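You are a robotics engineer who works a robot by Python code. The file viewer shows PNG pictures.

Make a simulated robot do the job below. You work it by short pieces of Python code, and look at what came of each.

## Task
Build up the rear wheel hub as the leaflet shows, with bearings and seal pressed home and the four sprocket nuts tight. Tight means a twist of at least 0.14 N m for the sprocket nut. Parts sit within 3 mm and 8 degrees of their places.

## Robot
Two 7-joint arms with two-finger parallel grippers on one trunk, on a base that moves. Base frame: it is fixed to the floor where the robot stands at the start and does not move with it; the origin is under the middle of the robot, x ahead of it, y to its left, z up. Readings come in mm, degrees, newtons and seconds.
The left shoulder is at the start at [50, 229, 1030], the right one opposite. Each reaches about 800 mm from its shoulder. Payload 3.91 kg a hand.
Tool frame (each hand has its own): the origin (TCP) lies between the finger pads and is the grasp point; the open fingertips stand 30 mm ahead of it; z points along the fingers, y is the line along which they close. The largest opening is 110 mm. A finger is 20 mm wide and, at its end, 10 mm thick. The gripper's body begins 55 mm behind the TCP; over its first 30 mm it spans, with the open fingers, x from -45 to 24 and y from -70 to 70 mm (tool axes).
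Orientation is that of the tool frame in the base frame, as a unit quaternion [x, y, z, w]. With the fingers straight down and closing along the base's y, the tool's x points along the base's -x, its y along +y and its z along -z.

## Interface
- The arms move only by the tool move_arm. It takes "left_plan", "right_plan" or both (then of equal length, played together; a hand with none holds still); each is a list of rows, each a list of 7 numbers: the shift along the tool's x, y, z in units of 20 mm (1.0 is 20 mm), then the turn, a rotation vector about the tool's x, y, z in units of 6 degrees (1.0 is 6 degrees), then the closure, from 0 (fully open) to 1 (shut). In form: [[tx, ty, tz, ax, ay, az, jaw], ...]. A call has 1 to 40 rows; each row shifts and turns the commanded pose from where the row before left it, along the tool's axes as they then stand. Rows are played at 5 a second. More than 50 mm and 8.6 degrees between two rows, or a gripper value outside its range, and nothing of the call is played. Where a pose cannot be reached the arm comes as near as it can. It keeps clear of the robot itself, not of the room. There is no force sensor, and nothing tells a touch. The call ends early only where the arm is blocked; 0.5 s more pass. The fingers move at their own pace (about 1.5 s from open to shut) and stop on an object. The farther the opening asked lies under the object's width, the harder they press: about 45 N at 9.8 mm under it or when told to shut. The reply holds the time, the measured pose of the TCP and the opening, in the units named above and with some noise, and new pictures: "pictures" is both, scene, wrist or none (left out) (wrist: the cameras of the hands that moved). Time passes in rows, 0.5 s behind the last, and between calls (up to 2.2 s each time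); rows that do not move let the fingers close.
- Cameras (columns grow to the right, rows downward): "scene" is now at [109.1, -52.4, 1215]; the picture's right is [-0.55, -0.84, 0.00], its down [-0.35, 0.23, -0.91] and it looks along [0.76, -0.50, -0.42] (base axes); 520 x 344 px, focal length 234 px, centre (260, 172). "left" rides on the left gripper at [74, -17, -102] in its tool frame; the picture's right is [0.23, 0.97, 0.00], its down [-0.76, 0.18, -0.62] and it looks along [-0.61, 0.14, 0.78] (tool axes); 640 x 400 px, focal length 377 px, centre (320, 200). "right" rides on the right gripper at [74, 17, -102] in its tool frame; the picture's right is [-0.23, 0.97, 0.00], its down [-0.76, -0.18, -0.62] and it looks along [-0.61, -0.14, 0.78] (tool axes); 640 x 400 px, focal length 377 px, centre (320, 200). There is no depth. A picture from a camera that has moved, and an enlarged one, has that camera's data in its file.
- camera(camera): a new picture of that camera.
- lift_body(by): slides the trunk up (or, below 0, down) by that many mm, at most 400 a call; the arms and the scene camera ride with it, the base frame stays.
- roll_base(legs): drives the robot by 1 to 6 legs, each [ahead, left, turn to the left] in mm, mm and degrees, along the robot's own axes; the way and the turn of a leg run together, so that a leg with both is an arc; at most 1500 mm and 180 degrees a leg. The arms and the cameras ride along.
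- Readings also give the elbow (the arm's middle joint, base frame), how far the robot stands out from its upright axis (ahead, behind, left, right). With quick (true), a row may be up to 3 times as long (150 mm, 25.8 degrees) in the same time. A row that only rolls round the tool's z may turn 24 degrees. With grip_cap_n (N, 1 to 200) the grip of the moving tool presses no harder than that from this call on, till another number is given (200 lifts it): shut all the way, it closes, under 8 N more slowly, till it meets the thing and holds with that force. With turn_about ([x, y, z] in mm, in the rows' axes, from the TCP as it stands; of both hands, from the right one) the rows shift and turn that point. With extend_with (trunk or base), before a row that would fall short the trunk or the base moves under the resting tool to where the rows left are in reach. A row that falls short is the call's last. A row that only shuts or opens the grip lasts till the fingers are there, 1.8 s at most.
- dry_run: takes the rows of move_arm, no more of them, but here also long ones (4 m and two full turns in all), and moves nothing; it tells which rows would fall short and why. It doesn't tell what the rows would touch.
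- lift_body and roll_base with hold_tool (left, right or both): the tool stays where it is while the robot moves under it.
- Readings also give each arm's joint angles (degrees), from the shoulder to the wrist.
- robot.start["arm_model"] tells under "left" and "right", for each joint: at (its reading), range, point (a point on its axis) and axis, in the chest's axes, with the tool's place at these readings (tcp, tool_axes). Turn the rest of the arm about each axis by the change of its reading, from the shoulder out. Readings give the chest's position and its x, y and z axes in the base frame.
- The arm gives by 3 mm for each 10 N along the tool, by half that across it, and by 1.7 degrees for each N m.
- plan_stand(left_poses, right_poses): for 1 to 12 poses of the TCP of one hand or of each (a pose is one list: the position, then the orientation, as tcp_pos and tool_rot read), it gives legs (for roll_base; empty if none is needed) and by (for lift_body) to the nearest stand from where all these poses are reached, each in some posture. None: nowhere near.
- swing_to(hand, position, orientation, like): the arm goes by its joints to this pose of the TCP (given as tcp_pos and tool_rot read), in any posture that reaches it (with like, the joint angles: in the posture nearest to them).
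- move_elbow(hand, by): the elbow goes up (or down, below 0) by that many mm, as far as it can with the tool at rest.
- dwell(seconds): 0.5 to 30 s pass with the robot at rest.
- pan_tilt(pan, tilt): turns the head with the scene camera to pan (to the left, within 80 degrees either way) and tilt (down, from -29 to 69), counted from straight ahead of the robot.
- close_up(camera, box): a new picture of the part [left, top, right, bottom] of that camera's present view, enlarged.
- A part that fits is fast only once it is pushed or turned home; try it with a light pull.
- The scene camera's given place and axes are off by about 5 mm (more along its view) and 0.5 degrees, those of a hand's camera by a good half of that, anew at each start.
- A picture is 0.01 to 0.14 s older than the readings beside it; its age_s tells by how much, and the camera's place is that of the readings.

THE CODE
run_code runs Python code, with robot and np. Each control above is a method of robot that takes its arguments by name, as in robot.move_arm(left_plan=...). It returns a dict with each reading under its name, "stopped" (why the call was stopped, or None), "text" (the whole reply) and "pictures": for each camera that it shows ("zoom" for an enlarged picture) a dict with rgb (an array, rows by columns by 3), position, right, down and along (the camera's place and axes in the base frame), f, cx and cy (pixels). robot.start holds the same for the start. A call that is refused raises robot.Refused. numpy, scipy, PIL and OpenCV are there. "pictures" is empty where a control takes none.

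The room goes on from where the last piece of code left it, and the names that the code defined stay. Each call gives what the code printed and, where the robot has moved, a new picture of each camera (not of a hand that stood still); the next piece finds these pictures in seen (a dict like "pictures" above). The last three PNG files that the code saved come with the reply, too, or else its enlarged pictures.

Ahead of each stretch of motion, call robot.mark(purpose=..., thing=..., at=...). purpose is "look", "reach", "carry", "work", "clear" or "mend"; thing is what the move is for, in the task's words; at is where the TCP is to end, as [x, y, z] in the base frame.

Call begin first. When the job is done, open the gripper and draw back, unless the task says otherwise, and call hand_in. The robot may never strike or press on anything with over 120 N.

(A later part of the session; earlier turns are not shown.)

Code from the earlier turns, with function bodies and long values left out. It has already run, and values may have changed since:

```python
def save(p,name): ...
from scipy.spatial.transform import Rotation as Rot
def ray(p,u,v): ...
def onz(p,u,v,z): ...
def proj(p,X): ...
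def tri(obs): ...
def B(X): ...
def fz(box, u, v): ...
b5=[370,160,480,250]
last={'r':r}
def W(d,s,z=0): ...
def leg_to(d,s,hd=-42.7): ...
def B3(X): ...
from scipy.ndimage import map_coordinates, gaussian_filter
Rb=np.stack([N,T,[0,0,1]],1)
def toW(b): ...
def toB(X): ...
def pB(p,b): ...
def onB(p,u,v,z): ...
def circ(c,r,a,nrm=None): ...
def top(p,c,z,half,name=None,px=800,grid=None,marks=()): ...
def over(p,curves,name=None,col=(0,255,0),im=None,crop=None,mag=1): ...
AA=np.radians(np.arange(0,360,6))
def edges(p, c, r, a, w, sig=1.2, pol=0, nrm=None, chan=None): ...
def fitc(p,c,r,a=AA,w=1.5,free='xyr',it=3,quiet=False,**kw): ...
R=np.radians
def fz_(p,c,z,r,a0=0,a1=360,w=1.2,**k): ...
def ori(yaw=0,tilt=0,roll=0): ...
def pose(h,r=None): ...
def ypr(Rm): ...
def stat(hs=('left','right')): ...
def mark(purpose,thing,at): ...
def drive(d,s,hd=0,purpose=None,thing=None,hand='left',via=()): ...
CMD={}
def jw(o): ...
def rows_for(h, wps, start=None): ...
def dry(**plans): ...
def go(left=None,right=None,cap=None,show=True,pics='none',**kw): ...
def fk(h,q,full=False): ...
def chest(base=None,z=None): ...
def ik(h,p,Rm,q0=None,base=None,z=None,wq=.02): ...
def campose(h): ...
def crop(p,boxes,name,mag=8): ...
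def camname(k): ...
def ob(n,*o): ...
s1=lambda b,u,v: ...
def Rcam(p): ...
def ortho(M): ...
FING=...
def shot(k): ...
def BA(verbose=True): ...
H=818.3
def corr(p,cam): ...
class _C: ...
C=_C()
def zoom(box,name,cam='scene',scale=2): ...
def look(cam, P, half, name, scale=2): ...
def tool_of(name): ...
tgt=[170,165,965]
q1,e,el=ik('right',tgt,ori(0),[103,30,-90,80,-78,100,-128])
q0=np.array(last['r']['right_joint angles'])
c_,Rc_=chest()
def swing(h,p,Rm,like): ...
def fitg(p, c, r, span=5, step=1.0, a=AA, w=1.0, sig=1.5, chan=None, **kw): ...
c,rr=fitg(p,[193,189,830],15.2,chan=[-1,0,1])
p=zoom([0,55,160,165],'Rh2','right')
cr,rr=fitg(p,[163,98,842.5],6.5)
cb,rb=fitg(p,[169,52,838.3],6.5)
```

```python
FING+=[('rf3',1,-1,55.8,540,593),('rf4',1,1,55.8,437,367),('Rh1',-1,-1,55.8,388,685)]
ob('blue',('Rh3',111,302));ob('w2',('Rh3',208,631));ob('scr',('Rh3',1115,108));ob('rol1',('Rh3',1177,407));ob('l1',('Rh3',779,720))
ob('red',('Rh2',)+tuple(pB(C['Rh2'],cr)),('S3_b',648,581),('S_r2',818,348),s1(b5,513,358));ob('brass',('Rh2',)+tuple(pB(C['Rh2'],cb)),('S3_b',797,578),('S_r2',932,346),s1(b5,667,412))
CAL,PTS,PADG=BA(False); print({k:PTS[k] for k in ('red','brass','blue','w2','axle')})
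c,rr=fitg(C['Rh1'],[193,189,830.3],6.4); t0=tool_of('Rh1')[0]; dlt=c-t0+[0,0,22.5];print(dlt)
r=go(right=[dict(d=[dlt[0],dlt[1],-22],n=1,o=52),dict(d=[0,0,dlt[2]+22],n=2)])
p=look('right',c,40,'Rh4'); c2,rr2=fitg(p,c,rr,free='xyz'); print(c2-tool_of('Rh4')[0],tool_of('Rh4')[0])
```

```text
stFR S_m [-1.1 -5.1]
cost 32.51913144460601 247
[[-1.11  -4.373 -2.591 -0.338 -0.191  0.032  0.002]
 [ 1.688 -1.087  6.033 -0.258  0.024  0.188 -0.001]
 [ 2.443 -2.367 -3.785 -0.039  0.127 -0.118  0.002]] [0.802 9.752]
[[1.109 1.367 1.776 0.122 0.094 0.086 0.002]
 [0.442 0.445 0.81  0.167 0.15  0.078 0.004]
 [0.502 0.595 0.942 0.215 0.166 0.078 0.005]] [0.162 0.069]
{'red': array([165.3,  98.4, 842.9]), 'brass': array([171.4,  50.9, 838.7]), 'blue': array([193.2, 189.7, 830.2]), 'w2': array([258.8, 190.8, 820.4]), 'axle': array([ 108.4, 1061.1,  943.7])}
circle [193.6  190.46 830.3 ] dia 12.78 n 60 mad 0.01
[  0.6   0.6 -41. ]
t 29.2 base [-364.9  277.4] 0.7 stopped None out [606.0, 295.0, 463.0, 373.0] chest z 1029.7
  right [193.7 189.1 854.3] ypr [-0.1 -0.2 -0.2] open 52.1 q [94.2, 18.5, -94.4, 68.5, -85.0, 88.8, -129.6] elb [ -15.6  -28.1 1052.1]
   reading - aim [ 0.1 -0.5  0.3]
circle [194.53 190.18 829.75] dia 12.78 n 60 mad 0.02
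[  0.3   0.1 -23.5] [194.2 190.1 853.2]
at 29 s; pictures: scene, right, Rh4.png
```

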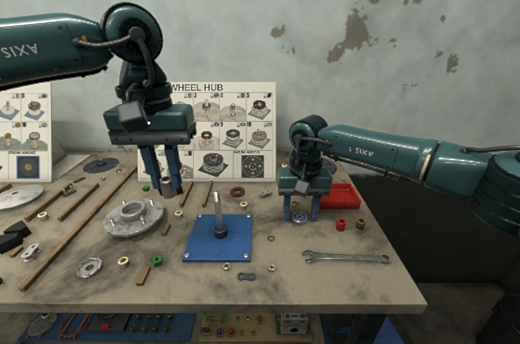

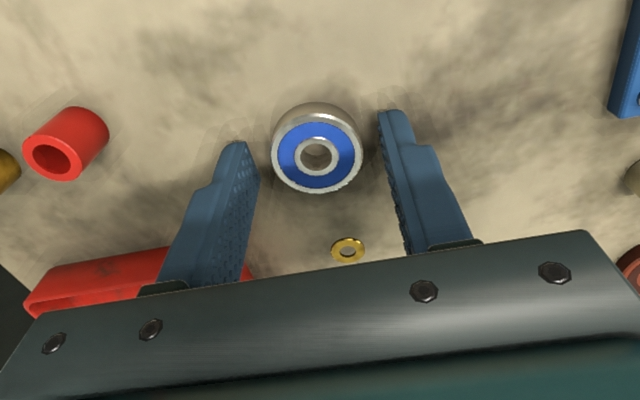

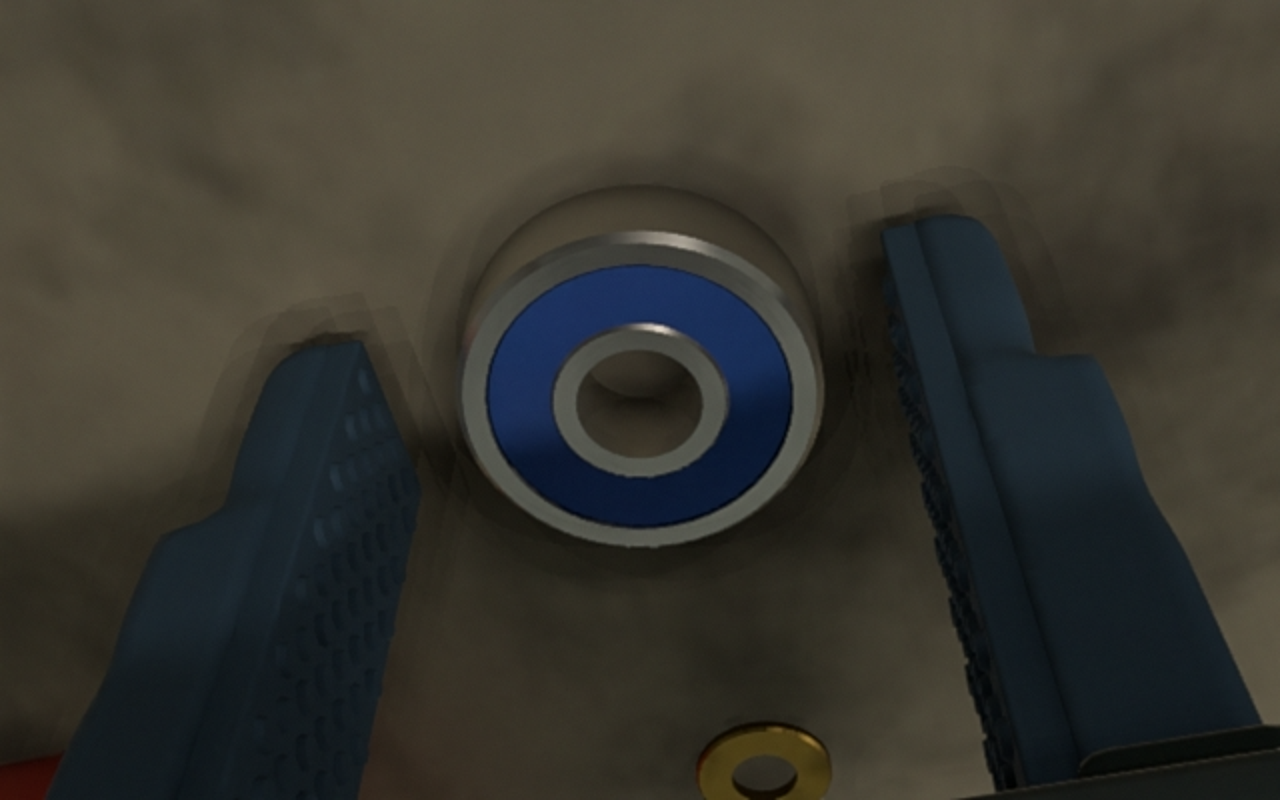

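```python
r=go(right=[dict(d=[.2,0,-.7],n=1,o=44),dict(n=1,o=0)],cap=25)
assert 32<r['right_opening']<39
mark('carry','blue bearing',[100,110,1010])
r=go(right=[dict(d=[0,0,30],n=2),dict(p=[100,110,1010])])
P,Rm=pose('right'); p=look('right',P+[0,0,-23],35,'Rh5'); c2,rr2=fitg(p,P+[0,0,-23],6.39,free='xyz'); t,Rt=tool_of('Rh5'); BLUE_IN=Rt.T@(c2-t); print(BLUE_IN)
r=drive(-365,930,0,'carry','spacer tube and blue bearing')
```

```text
t 30.5 base [-364.9  277.4] 0.7 stopped None out [605.0, 295.0, 463.0, 375.0] chest z 1029.7
  right [193.4 189.  853.8] ypr [-0.2  0.1 -0.1] open 36.3 q [94.2, 18.7, -94.4, 69.2, -85.4, 88.5, -129.2] elb [ -11.9  -29.7 1050.9]
   reading - aim [-0.4 -0.7  0.5]
t 32.4 base [-364.9  277.4] 0.7 stopped None out [509.0, 295.0, 464.0, 466.0] chest z 1033.9
  right [  99.2  112.6 1008.4] ypr [-0.1 -0.   0.1] open 36.2 q [109.2, 37.8, -86.3, 93.1, -73.5, 104.3, -121.5] elb [ -68.5 -125.5 1116.8]
   reading - aim [-0.8  2.6 -1.6]
circle [ 99.35 112.74 984.97] dia 12.78 n 60 mad 0.02
[-0.7 -0.2 23.1]
t 38.5 base [-358.2  921.1] -0.1 stopped None out [509.0, 295.0, 464.0, 466.0] chest z 1034.1
  left [  91.5 1081.  1019. ] ypr [-0.7 -0.1 -0.1] open 21.1 q [121.9, 36.3, -101.2, 93.8, -64.0, 96.3, -123.9] elb [ -85.6 1318.2 1167.1]
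  right [  99.9  754.1 1008.6] ypr [-0.9 -0.   0. ] open 36.2 q [109.2, 37.6, -86.3, 93.1, -73.6, 104.3, -121.5] elb [ -74.2  520.7 1121.8]
at 39 s; pictures: scene, right, left, Rh5.png
```

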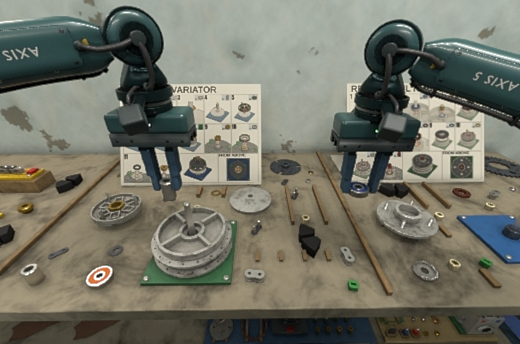

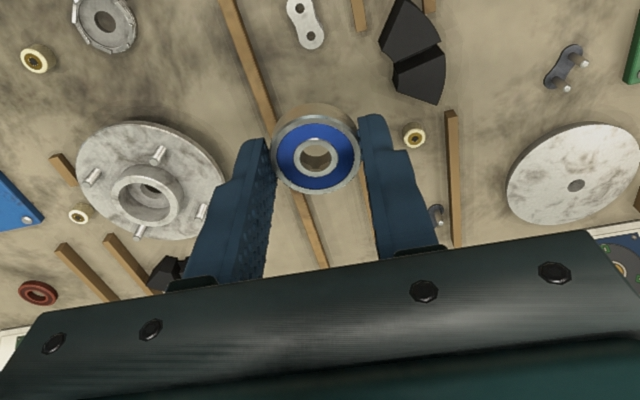

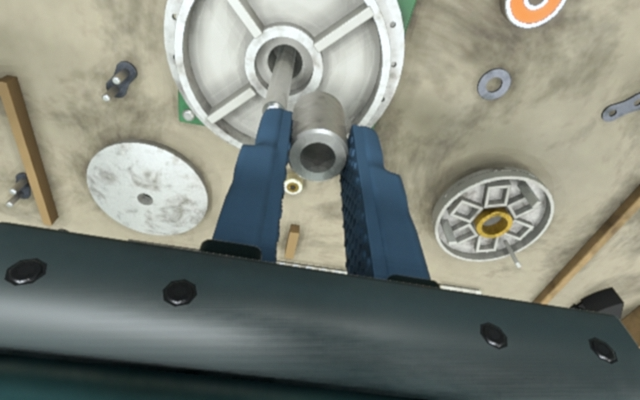

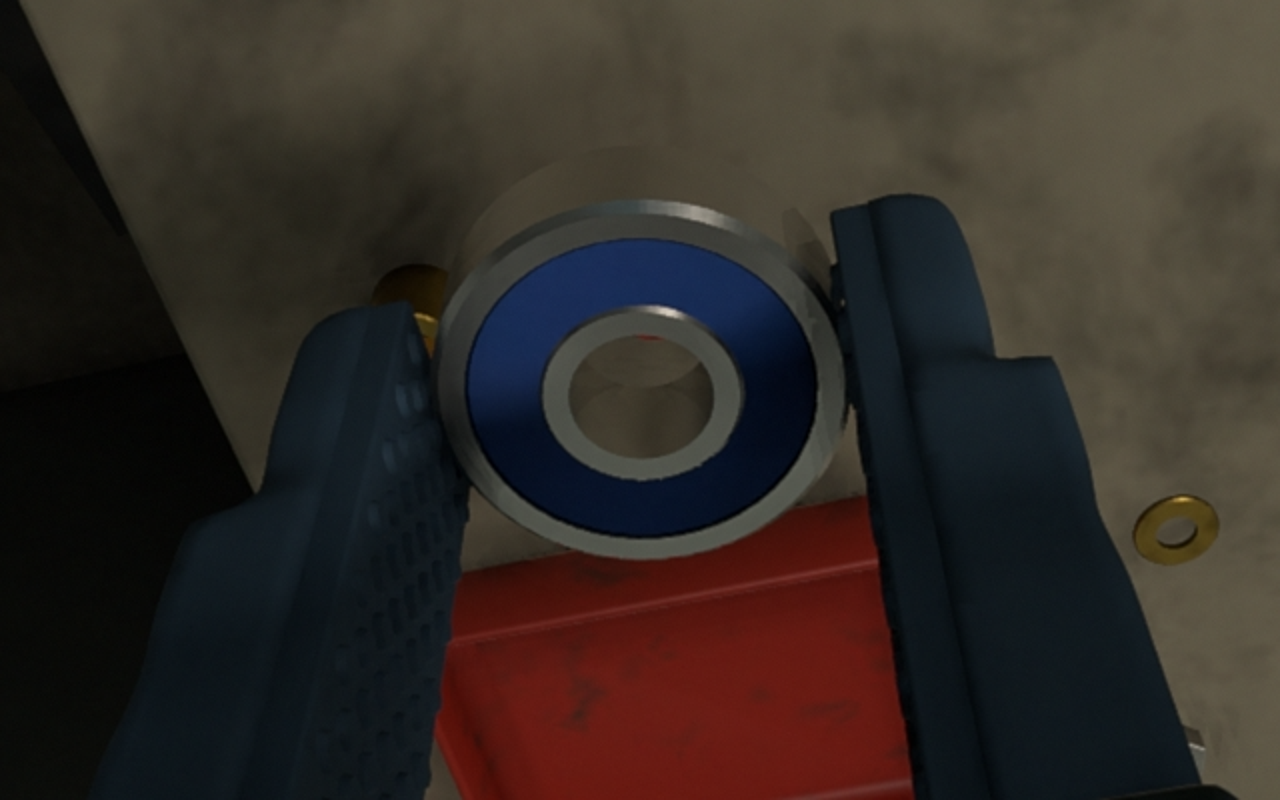

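```python
look('right',[118,815,838],50,'R_dC')
ps=look('scene',[108,1061,900],85,'S6')
p=zoom([150,0,420,190],'Lh7','left')
pp=C['L_hub3'];p2=C['L_hub2']
c,rI=fitg(pp,[108.5,1061,882],62,span=3); print('axle',onB(C['L_hub'],596,712,943.7))
cc,rr=fitc(pp,[c[0],c[1],882],67,R(np.arange(60,300,4)),free='zr')
cc,rB=fitc(p2,[c[0],c[1],878],19,free='zr'); zB=cc[2]
cc,rr=fitc(p2,[c[0],c[1],868],11.5,R(np.arange(30,150,4)),free='zr')
c2,_=fitg(p,c,rI,span=4,a=R(np.r_[-130:-25:3,60:130:3]),free='xyz')
c3,_=fitg(p,[c[0],c[1],zB],rB,span=4,free='xyz')
t,Rt=tool_of('Lh7'); print(t)
pt=look('left',t+[0,0,-16.7],25,'Lh8'); c4,_=fitg(pt,t+[0,0,-16.7],6.42,free='xyz'); print(Rt.T@(c4-t))
c5,_=fitg(ps,c,rI,span=4,free='xyz')
over(p,[circ(c2,rI,AA),circ(c3,rB,AA),circ([c2[0],c2[1],943.7],4,AA)],'a')
over(ps,[circ(c5,rI,AA),circ([c5[0],c5[1],943.7],4,AA[::3])],'b')
```

```text
circle [ 109.35 1061.54  882.  ] dia 124.56 n 57 mad 0.11
axle [ 108.7 1061.1  943.7]
circle [ 109.35 1061.54  881.34] dia 134.30 n 59 mad 0.16
circle [ 109.35 1061.54  877.99] dia 37.82 n 51 mad 0.05
circle [ 109.35 1061.54  868.06] dia 23.12 n 25 mad 0.03
circle [ 107.48 1061.85  879.1 ] dia 124.56 n 50 mad 0.05
circle [ 107.37 1061.84  875.3 ] dia 37.82 n 52 mad 0.04
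[  91.8 1081.  1017.5]
circle [  91.01 1081.01 1001.42] dia 12.84 n 60 mad 0.01
[ 0.8 -0.  16.1]
circle [ 108.28 1061.08  882.02] dia 124.56 n 56 mad 0.06
at 39 s; pictures: Lh8.png, a.png, b.png
```

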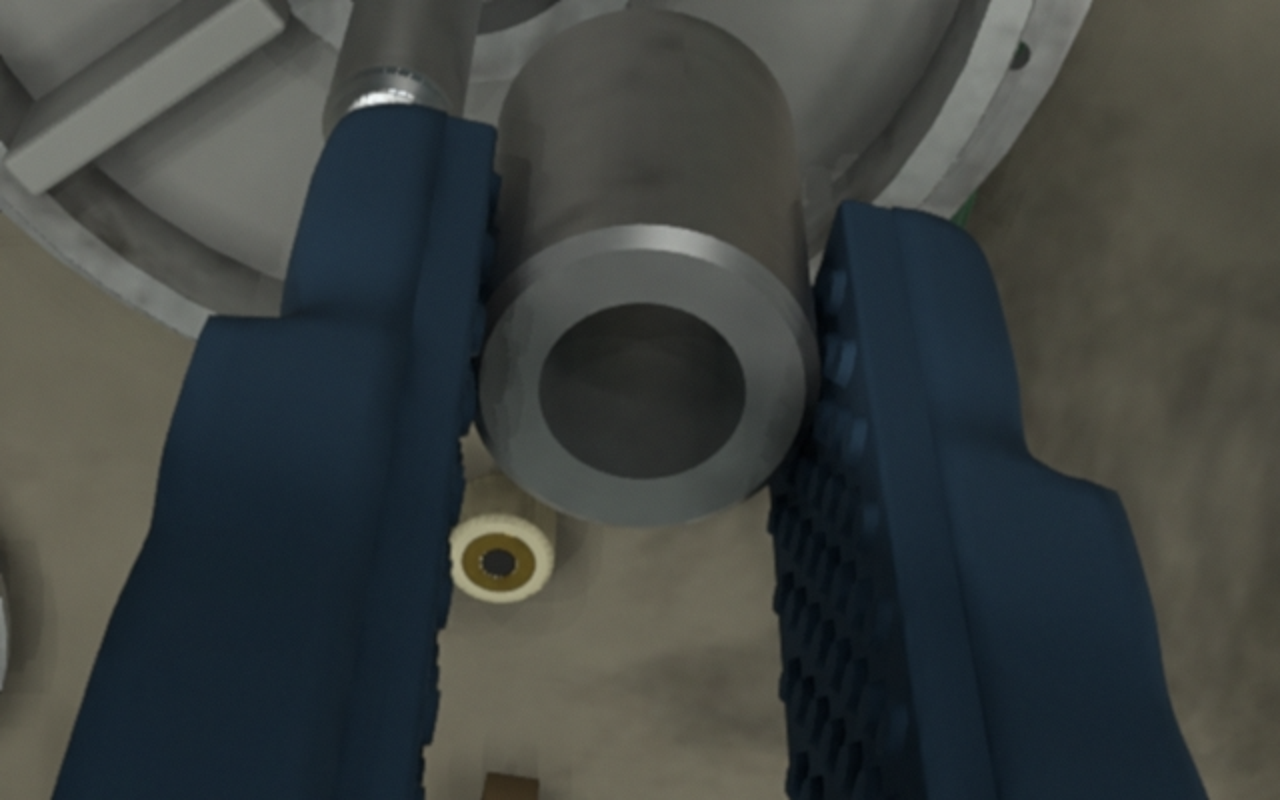

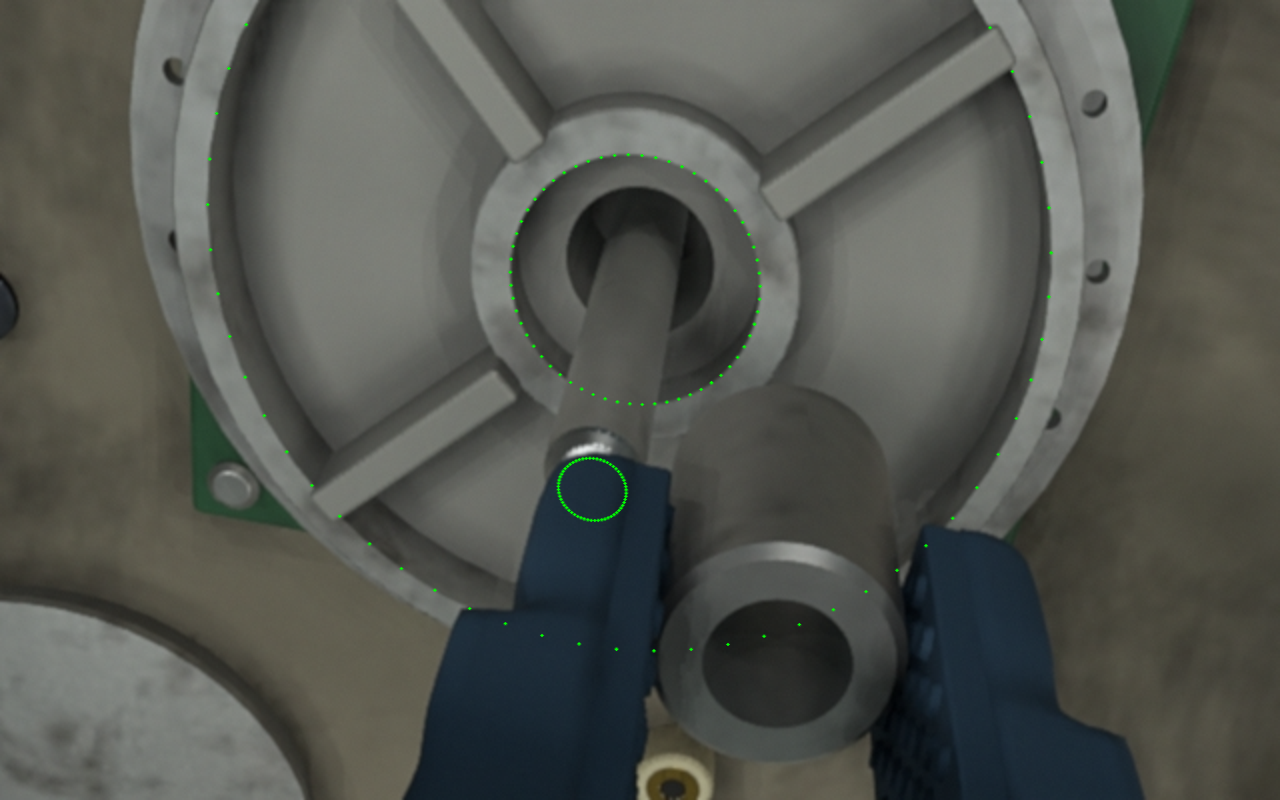

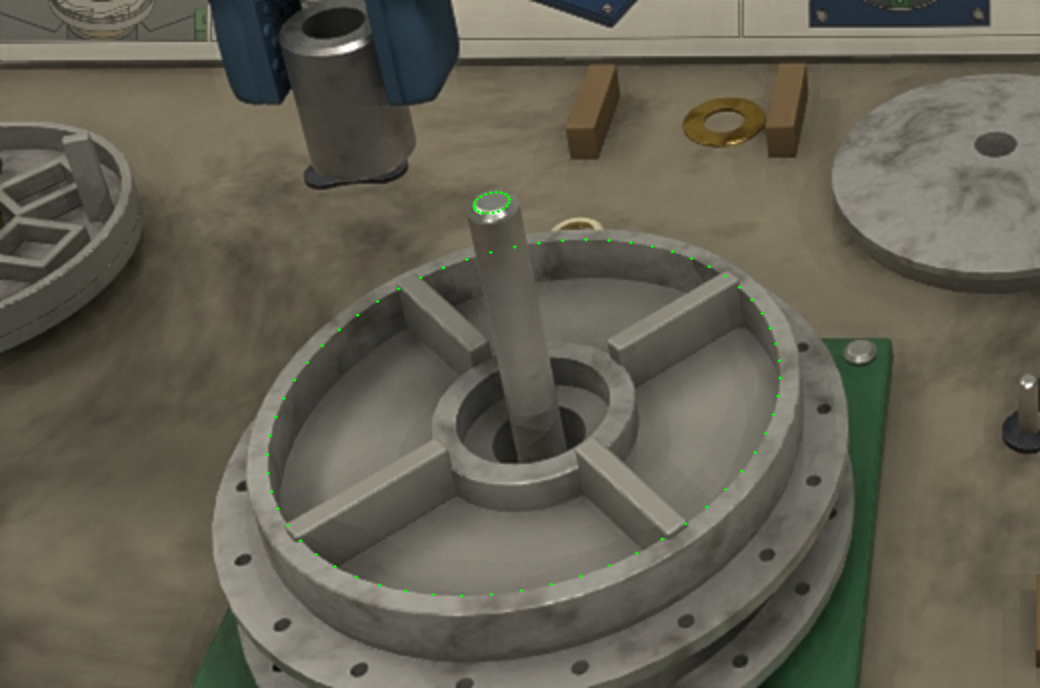

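```python
HUB=np.array([108.2,1061.5]); ZR=881.; RI=62.1; RB=18.85; ZT=942.7
mark('carry','spacer tube',[108.8,1061.5,910])
r=go(left=[dict(d=[16.5,-19.1,-20],n=2)])
def hubfit(h,name,arc=np.r_[-130:-40:3,40:130:3],show=None):
    p=zoom([140,0,500,225],name,h)
    c,_=fitg(p,[HUB[0],HUB[1],ZR],RI,span=3,a=R(arc),free='xyz'); return p,c
p,c2=hubfit('left','Lh9')
t,Rt=tool_of('Lh9'); TUBE_IN=np.array([.8,0,16.1]); tb=t+Rt@(TUBE_IN+[0,0,33]); print('tube bottom',tb,'hub',c2,'diff',c2[:2]-tb[:2],tb[2]-(c2[2]+61.7))
ps=look('scene',[108,1061,950],35,'S7')
ct,_=fitg(ps,t+Rt@TUBE_IN,6.4,span=3); ca,_=fitg(ps,[HUB[0],HUB[1],ZT],4,span=3,w=.6)
over(ps,[circ(ct,6.4,AA),circ(ct-[0,0,33],10.8,AA),circ(ca,4,AA[::3])],'b')
over(p,[circ(c2,RI,AA),circ(tb,10.8,AA),circ(t+Rt@TUBE_IN,6.4,AA)],'a')
```

```text
t 39.3 base [-358.1  921.1] -0.1 stopped None out [517.0, 295.0, 446.0, 466.0] chest z 1034.1
  left [ 108.6 1060.8 1000. ] ypr [-0.7 -0.1 -0.1] open 21.1 q [118.9, 32.4, -101.8, 90.8, -65.7, 93.9, -123.7] elb [ -68.1 1300.1 1162. ]
   reading - aim [ 0.6 -1.   1. ]
circle [ 107.55 1059.83  882.  ] dia 124.20 n 46 mad 0.05
tube bottom [ 107.1 1059.7  950.2] hub [ 107.6 1059.8  882. ] diff [0.5 0.2] 6.457806207857175
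circle [ 108.95 1061.26  983.16] dia 12.63 n 60 mad 0.05
circle [ 105.62 1059.12  942.7 ] dia 6.91 n 50 mad 0.14
at 39 s; pictures: scene, left, S7.png, b.png, a.png
```

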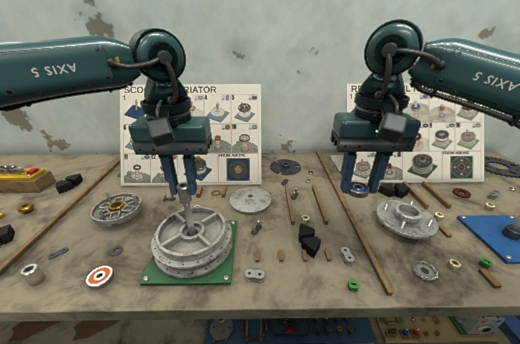

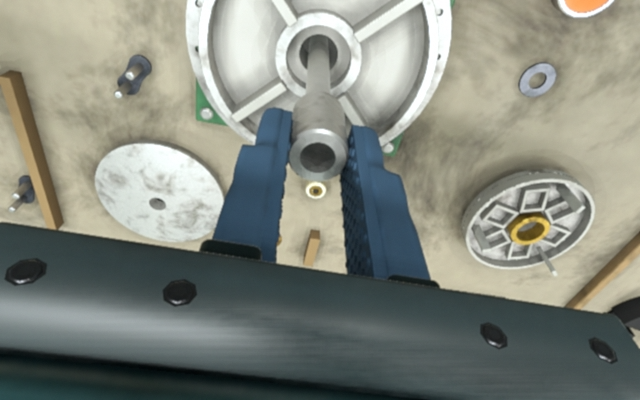

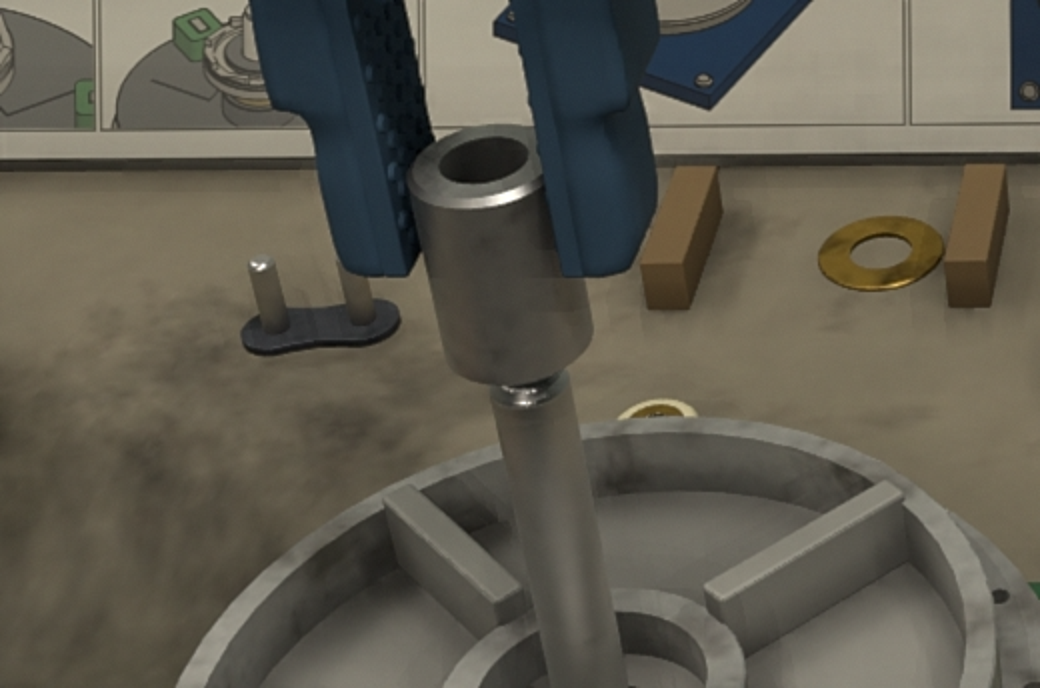

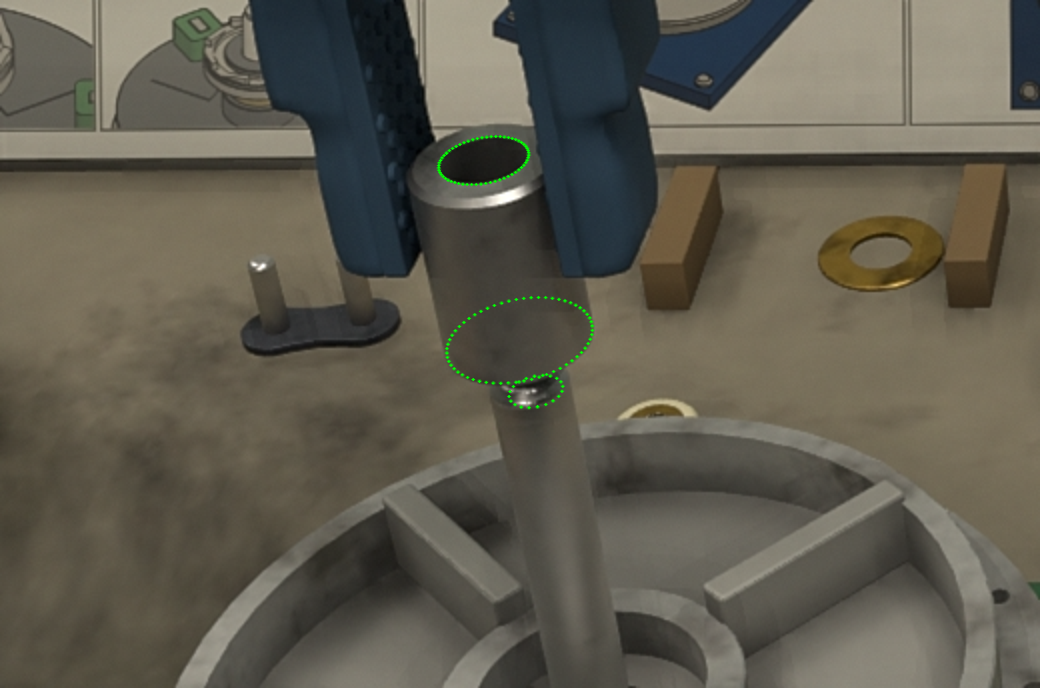

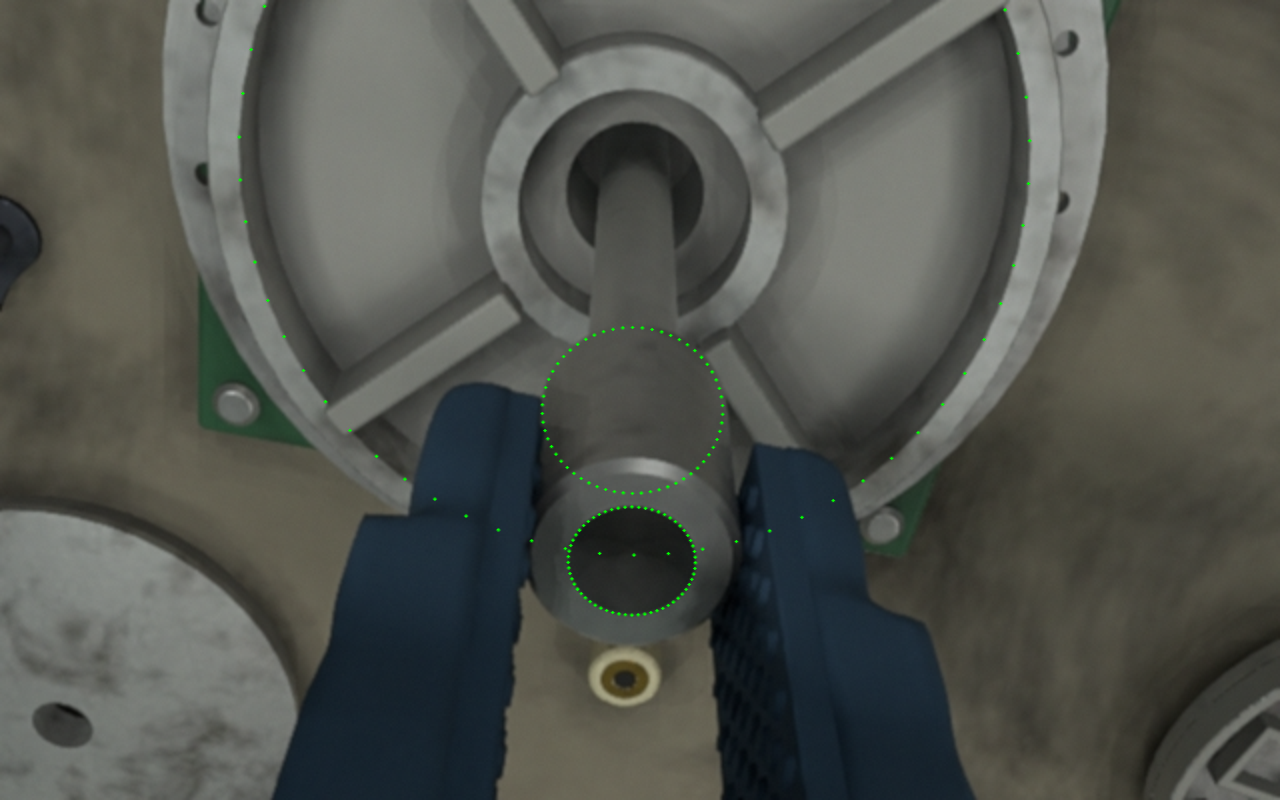

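```python
r=go(left=[dict(d=[.4,.2,-5],n=1),dict(d=[0,0,-8],n=2),dict(d=[0,0,-12],n=2)])
P,Rm=pose('left'); pt=look('left',P+[0,0,-16],30,'Lh10'); t,Rt=tool_of('Lh10'); c4,_=fitg(pt,t+Rt@TUBE_IN,6.42,free='xyz',span=2); print(Rt.T@(c4-t))
ok=abs((Rt.T@(c4-t))[2]-16.1)<1.5 and P[2]<977
if ok:
    r=go(left=[dict(d=[0,0,-45],n=4),dict(d=[0,0,-18],n=3)])
    P,Rm=pose('left'); look('left',P+[0,0,-25],40,'Lh11'); look('scene',[108,1061,890],40,'S8')
```

```text
t 40.7 base [-358.1  921.1] -0.1 stopped None out [517.0, 295.0, 449.0, 466.0] chest z 1034.1
  left [ 110.  1059.9  976. ] ypr [-0.7 -0.1 -0.1] open 21.1 q [116.7, 33.1, -102.5, 92.8, -67.7, 91.5, -122.9] elb [ -64.6 1301.6 1150.8]
   reading - aim [ 1.6 -2.2  2. ]
circle [ 107.99 1060.85  958.66] dia 12.84 n 60 mad 0.01
[ 0.6  0.  16.4]
t 42.4 base [-358.1  921.1] -0.1 stopped None out [516.0, 295.0, 456.0, 466.0] chest z 1032.4
  left [ 109.  1061.5  911.2] ypr [-0.7  0.1 -0.2] open 21.1 q [111.7, 34.3, -106.2, 97.0, -72.6, 84.2, -121.0] elb [ -59.2 1309.5 1126.5]
   reading - aim [ 0.6 -0.6  0.2]
at 42 s; pictures: scene, left, Lh10.png, Lh11.png, S8.png
```

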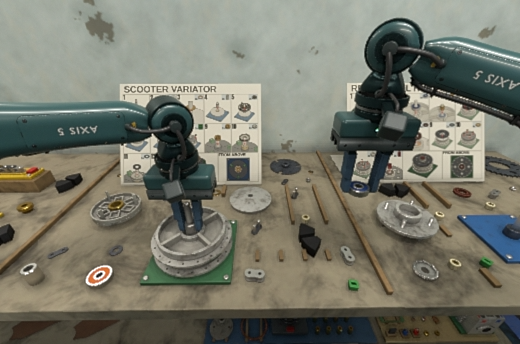

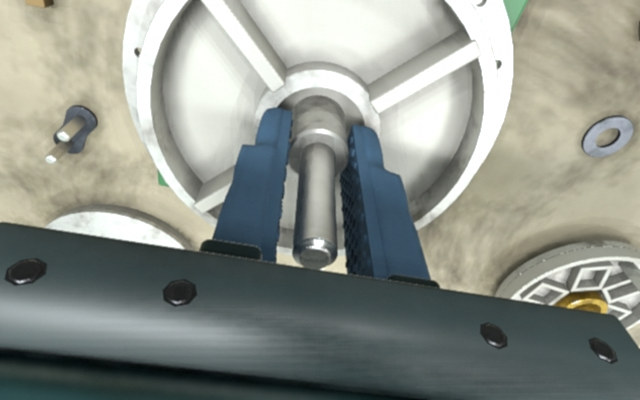

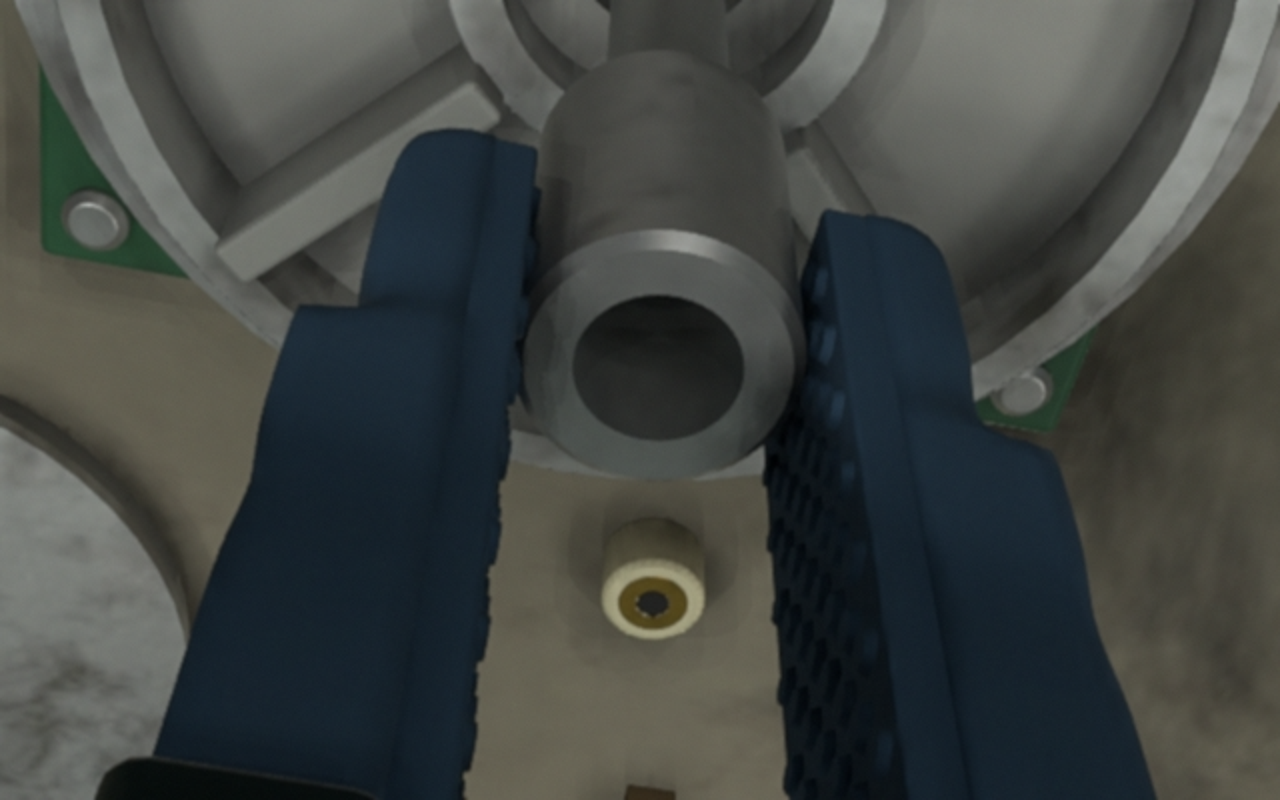

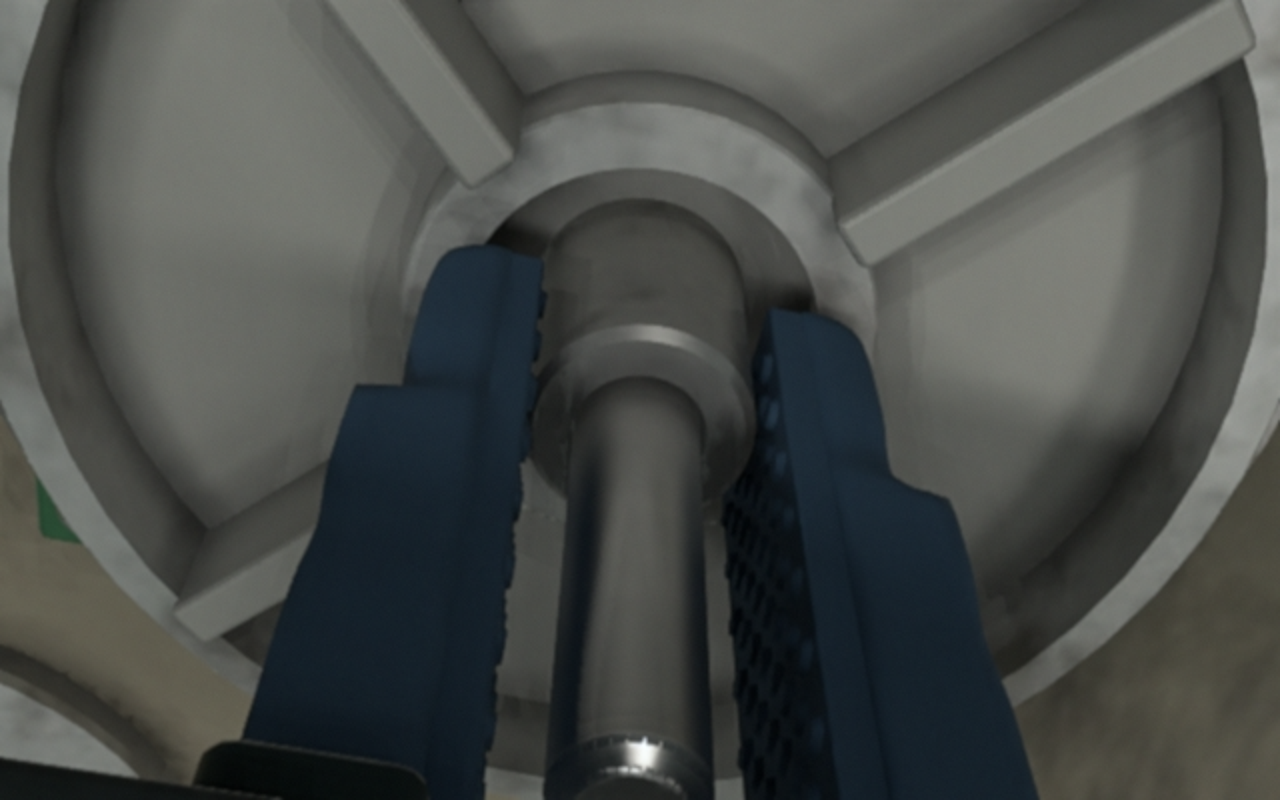

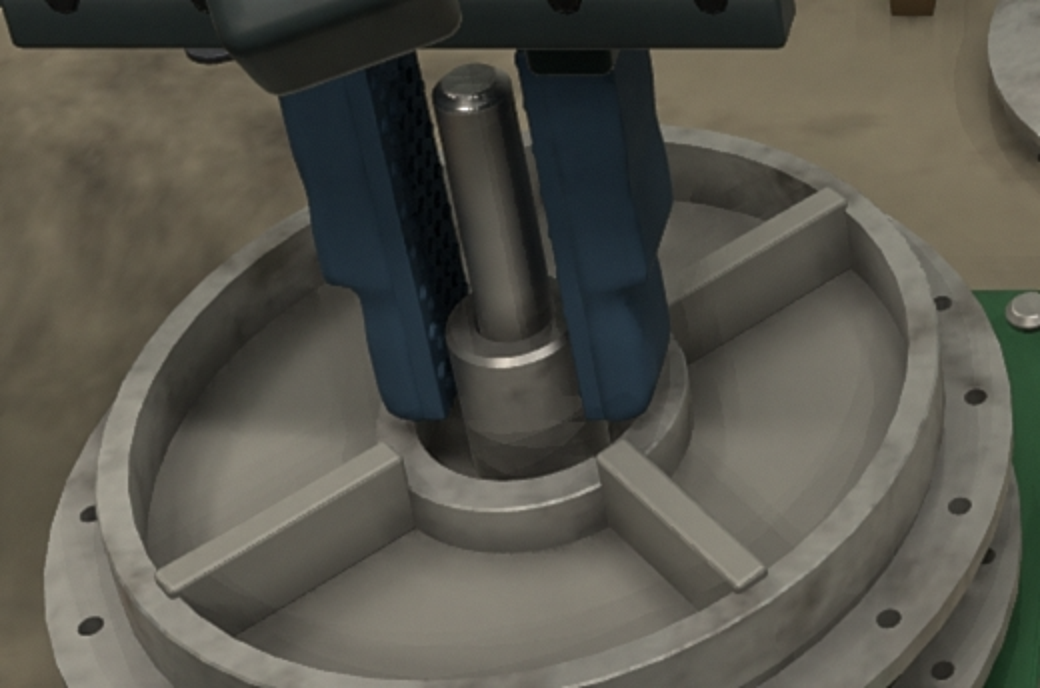

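```python
mark('clear','spacer tube',[90,1290,1010])
r=go(left=[dict(n=1,o=34)],show=False)
r=go(left=[dict(d=[0,0,85],n=2)],show=False)
look('left',[108,1061,875],45,'Lh12')
mark('carry','blue bearing',[107.5,1061.5,986])
r=go(left=[dict(p=[80,1290,1010],v=36,R=ori(0))],right=[dict(n=2),dict(p=[107,1040,1000],R=ori(0),v=42),dict(p=[107.5,1061.5,986],n=2)])
p,c2=hubfit('right','Rh6')
t,Rt=tool_of('Rh6'); c4,_=fitg(p,t+Rt@BLUE_IN,6.39,free='xyz',span=2); print(Rt.T@(c4-t)); tb=t+Rt@(BLUE_IN+[0,0,12]); print('bottom',tb,'hub',c2,'diff',c2[:2]-tb[:2],tb[2]-(c2[2]+61.7))
ps=look('scene',[108,1061,950],35,'S9')
```

```text
t 46.5 base [-358.2  921.2] -0.1 stopped None out [513.0, 295.0, 561.0, 295.0] chest z 1030.4
  left [  81.6 1288.8 1012.8] ypr [-0.3  0.1  0. ] open 34.2 q [123.9, 63.2, -103.6, 93.1, -74.0, 105.8, -149.5] elb [-173.  1423.4 1114.3]
  right [ 106.2 1061.   987.7] ypr [-0.   0.1  0.1] open 36.2 q [108.3, -16.7, -88.2, 47.1, -74.8, 99.1, -115.1] elb [ -36.5  800.3 1125.2]
   reading - aim [ 1.6 -1.2  2.8]
   reading - aim [-1.3 -0.5  1.7]
circle [ 108.64 1060.58  882.71] dia 124.20 n 48 mad 0.04
circle [ 108.36 1061.51  963.82] dia 12.78 n 48 mad 0.02
[-0.8 -0.2 23.2]
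bottom [ 108.3 1061.5  951.9] hub [ 108.6 1060.6  882.7] diff [ 0.3 -0.9] 7.457812846306524
at 46 s; pictures: scene, right, left, Lh12.png, Rh6.png, S9.png
```

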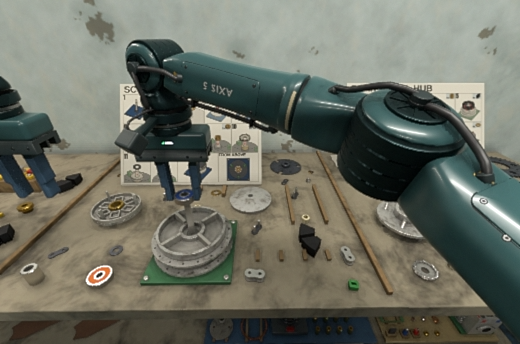

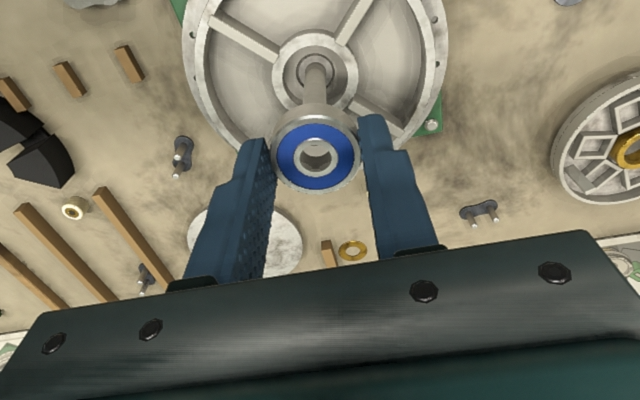

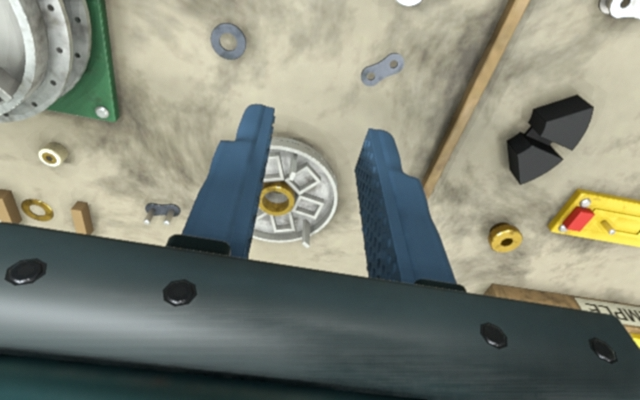

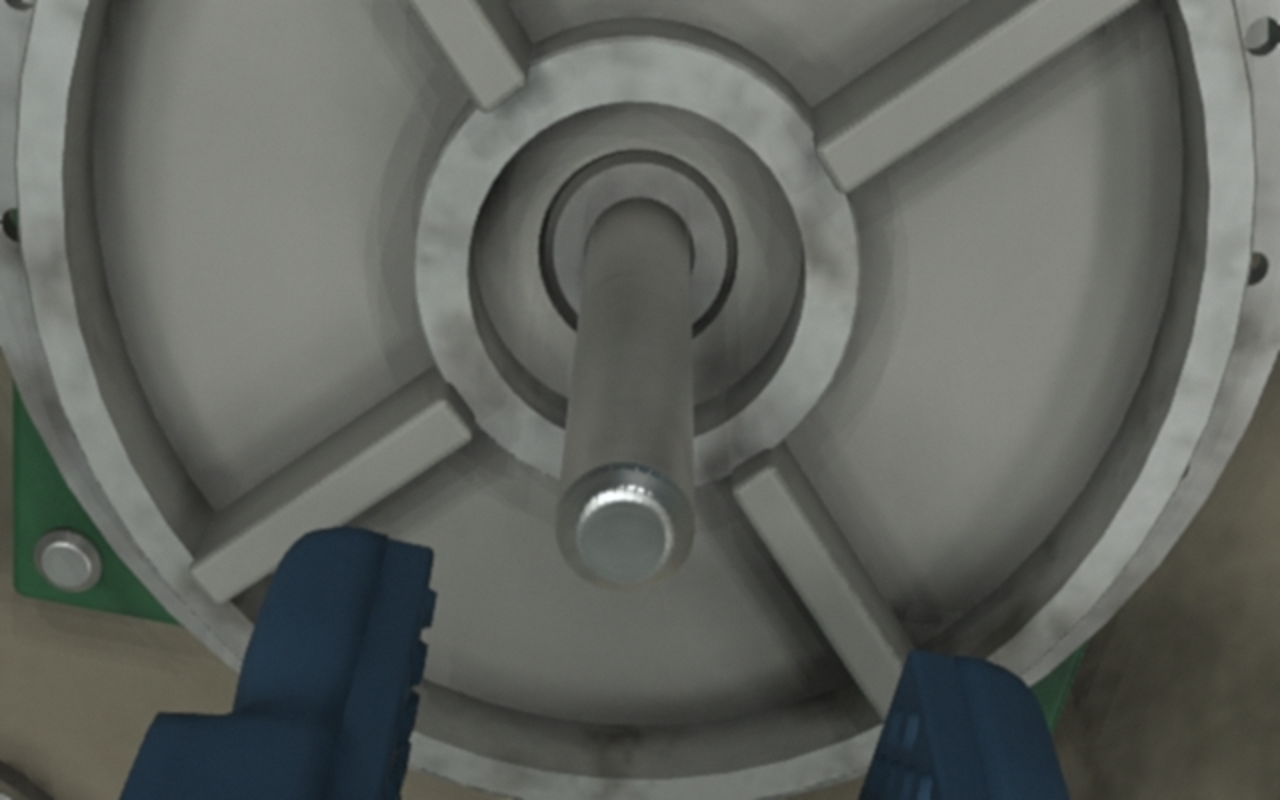

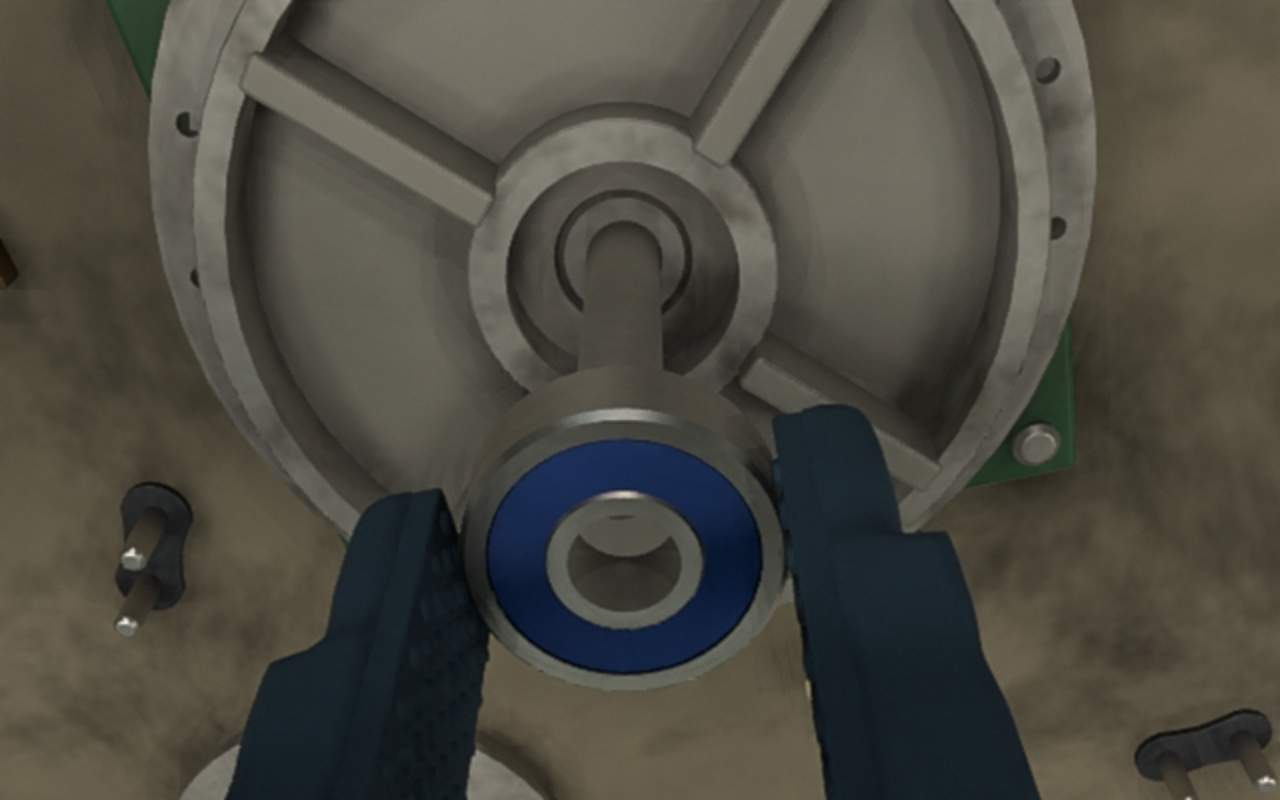

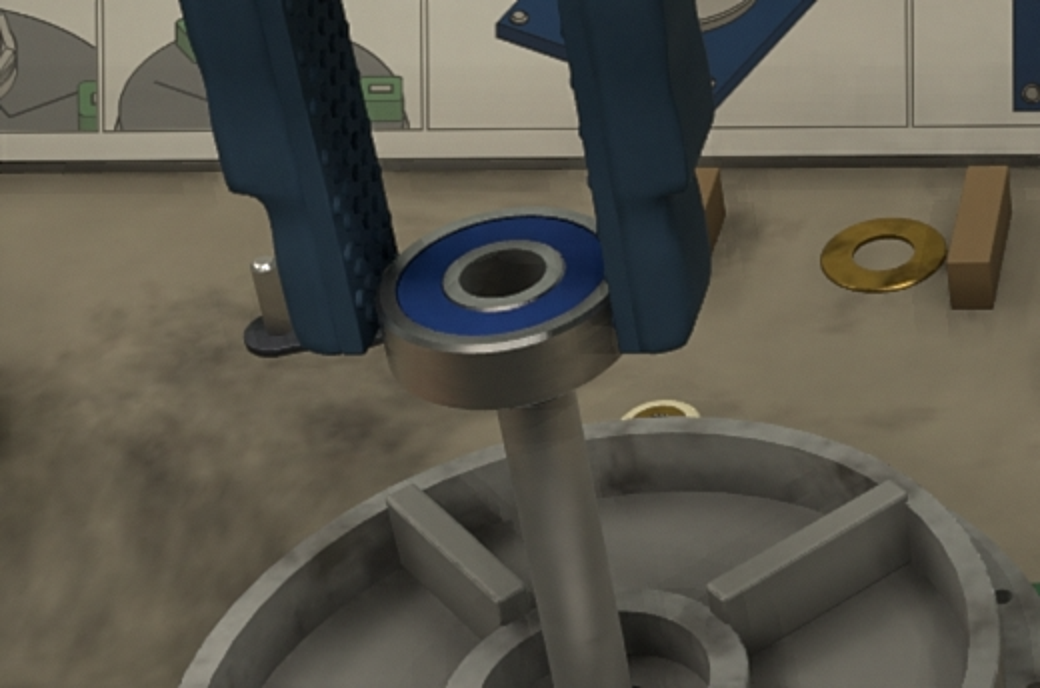

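```python
zoom([480,80,620,200],'L_dA','left')
mark('carry','blue bearing',[107.8,1060.6,909])
r=go(right=[dict(d=[.3,-.8,-5],n=1),dict(d=[0,0,-8],n=2),dict(d=[0,0,-10],n=2)])
P,Rm=pose('right'); pt=look('right',P+[0,0,-23],30,'Rh7'); t,Rt=tool_of('Rh7'); c4,_=fitg(pt,t+Rt@(BLUE_IN+[0,0,.3]),15.33,free='xyz',span=2,chan=[-1,0,1]); print(Rt.T@(c4-t))
if P[2]<966.5 and abs((Rt.T@(c4-t))[2]-23.3)<1.5:
    r=go(right=[dict(d=[0,0,-45],n=4),dict(d=[0,0,-9.2],n=3)])
    P,Rm=pose('right'); look('right',P+[0,0,-25],40,'Rh8'); look('scene',[108,1061,890],40,'S10')
```

```text
t 47.9 base [-358.2  921.2] -0.1 stopped None out [513.0, 295.0, 561.0, 295.0] chest z 1030.4
  right [ 107.4 1061.2  965. ] ypr [0.1 0.1 0. ] open 36.2 q [106.0, -15.7, -89.4, 49.7, -75.8, 97.0, -114.0] elb [ -30.5  798.9 1112.8]
   reading - aim [-0.4  0.5  2. ]
circle [ 110.04 1061.35  938.91] dia 30.66 n 60 mad 0.03
[-1.4 -0.3 24.4]
t 49.7 base [-358.1  921.1] -0.1 stopped None out [512.0, 295.0, 561.0, 295.0] chest z 1030.4
  right [ 106.8 1061.1  911. ] ypr [-0.   0.1  0.1] open 36.2 q [100.9, -14.2, -92.5, 54.7, -78.5, 91.8, -111.6] elb [ -22.2  789.5 1083.8]
   reading - aim [-1.   0.4  2.2]
at 50 s; pictures: scene, right, Rh7.png, Rh8.png, S10.png
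```

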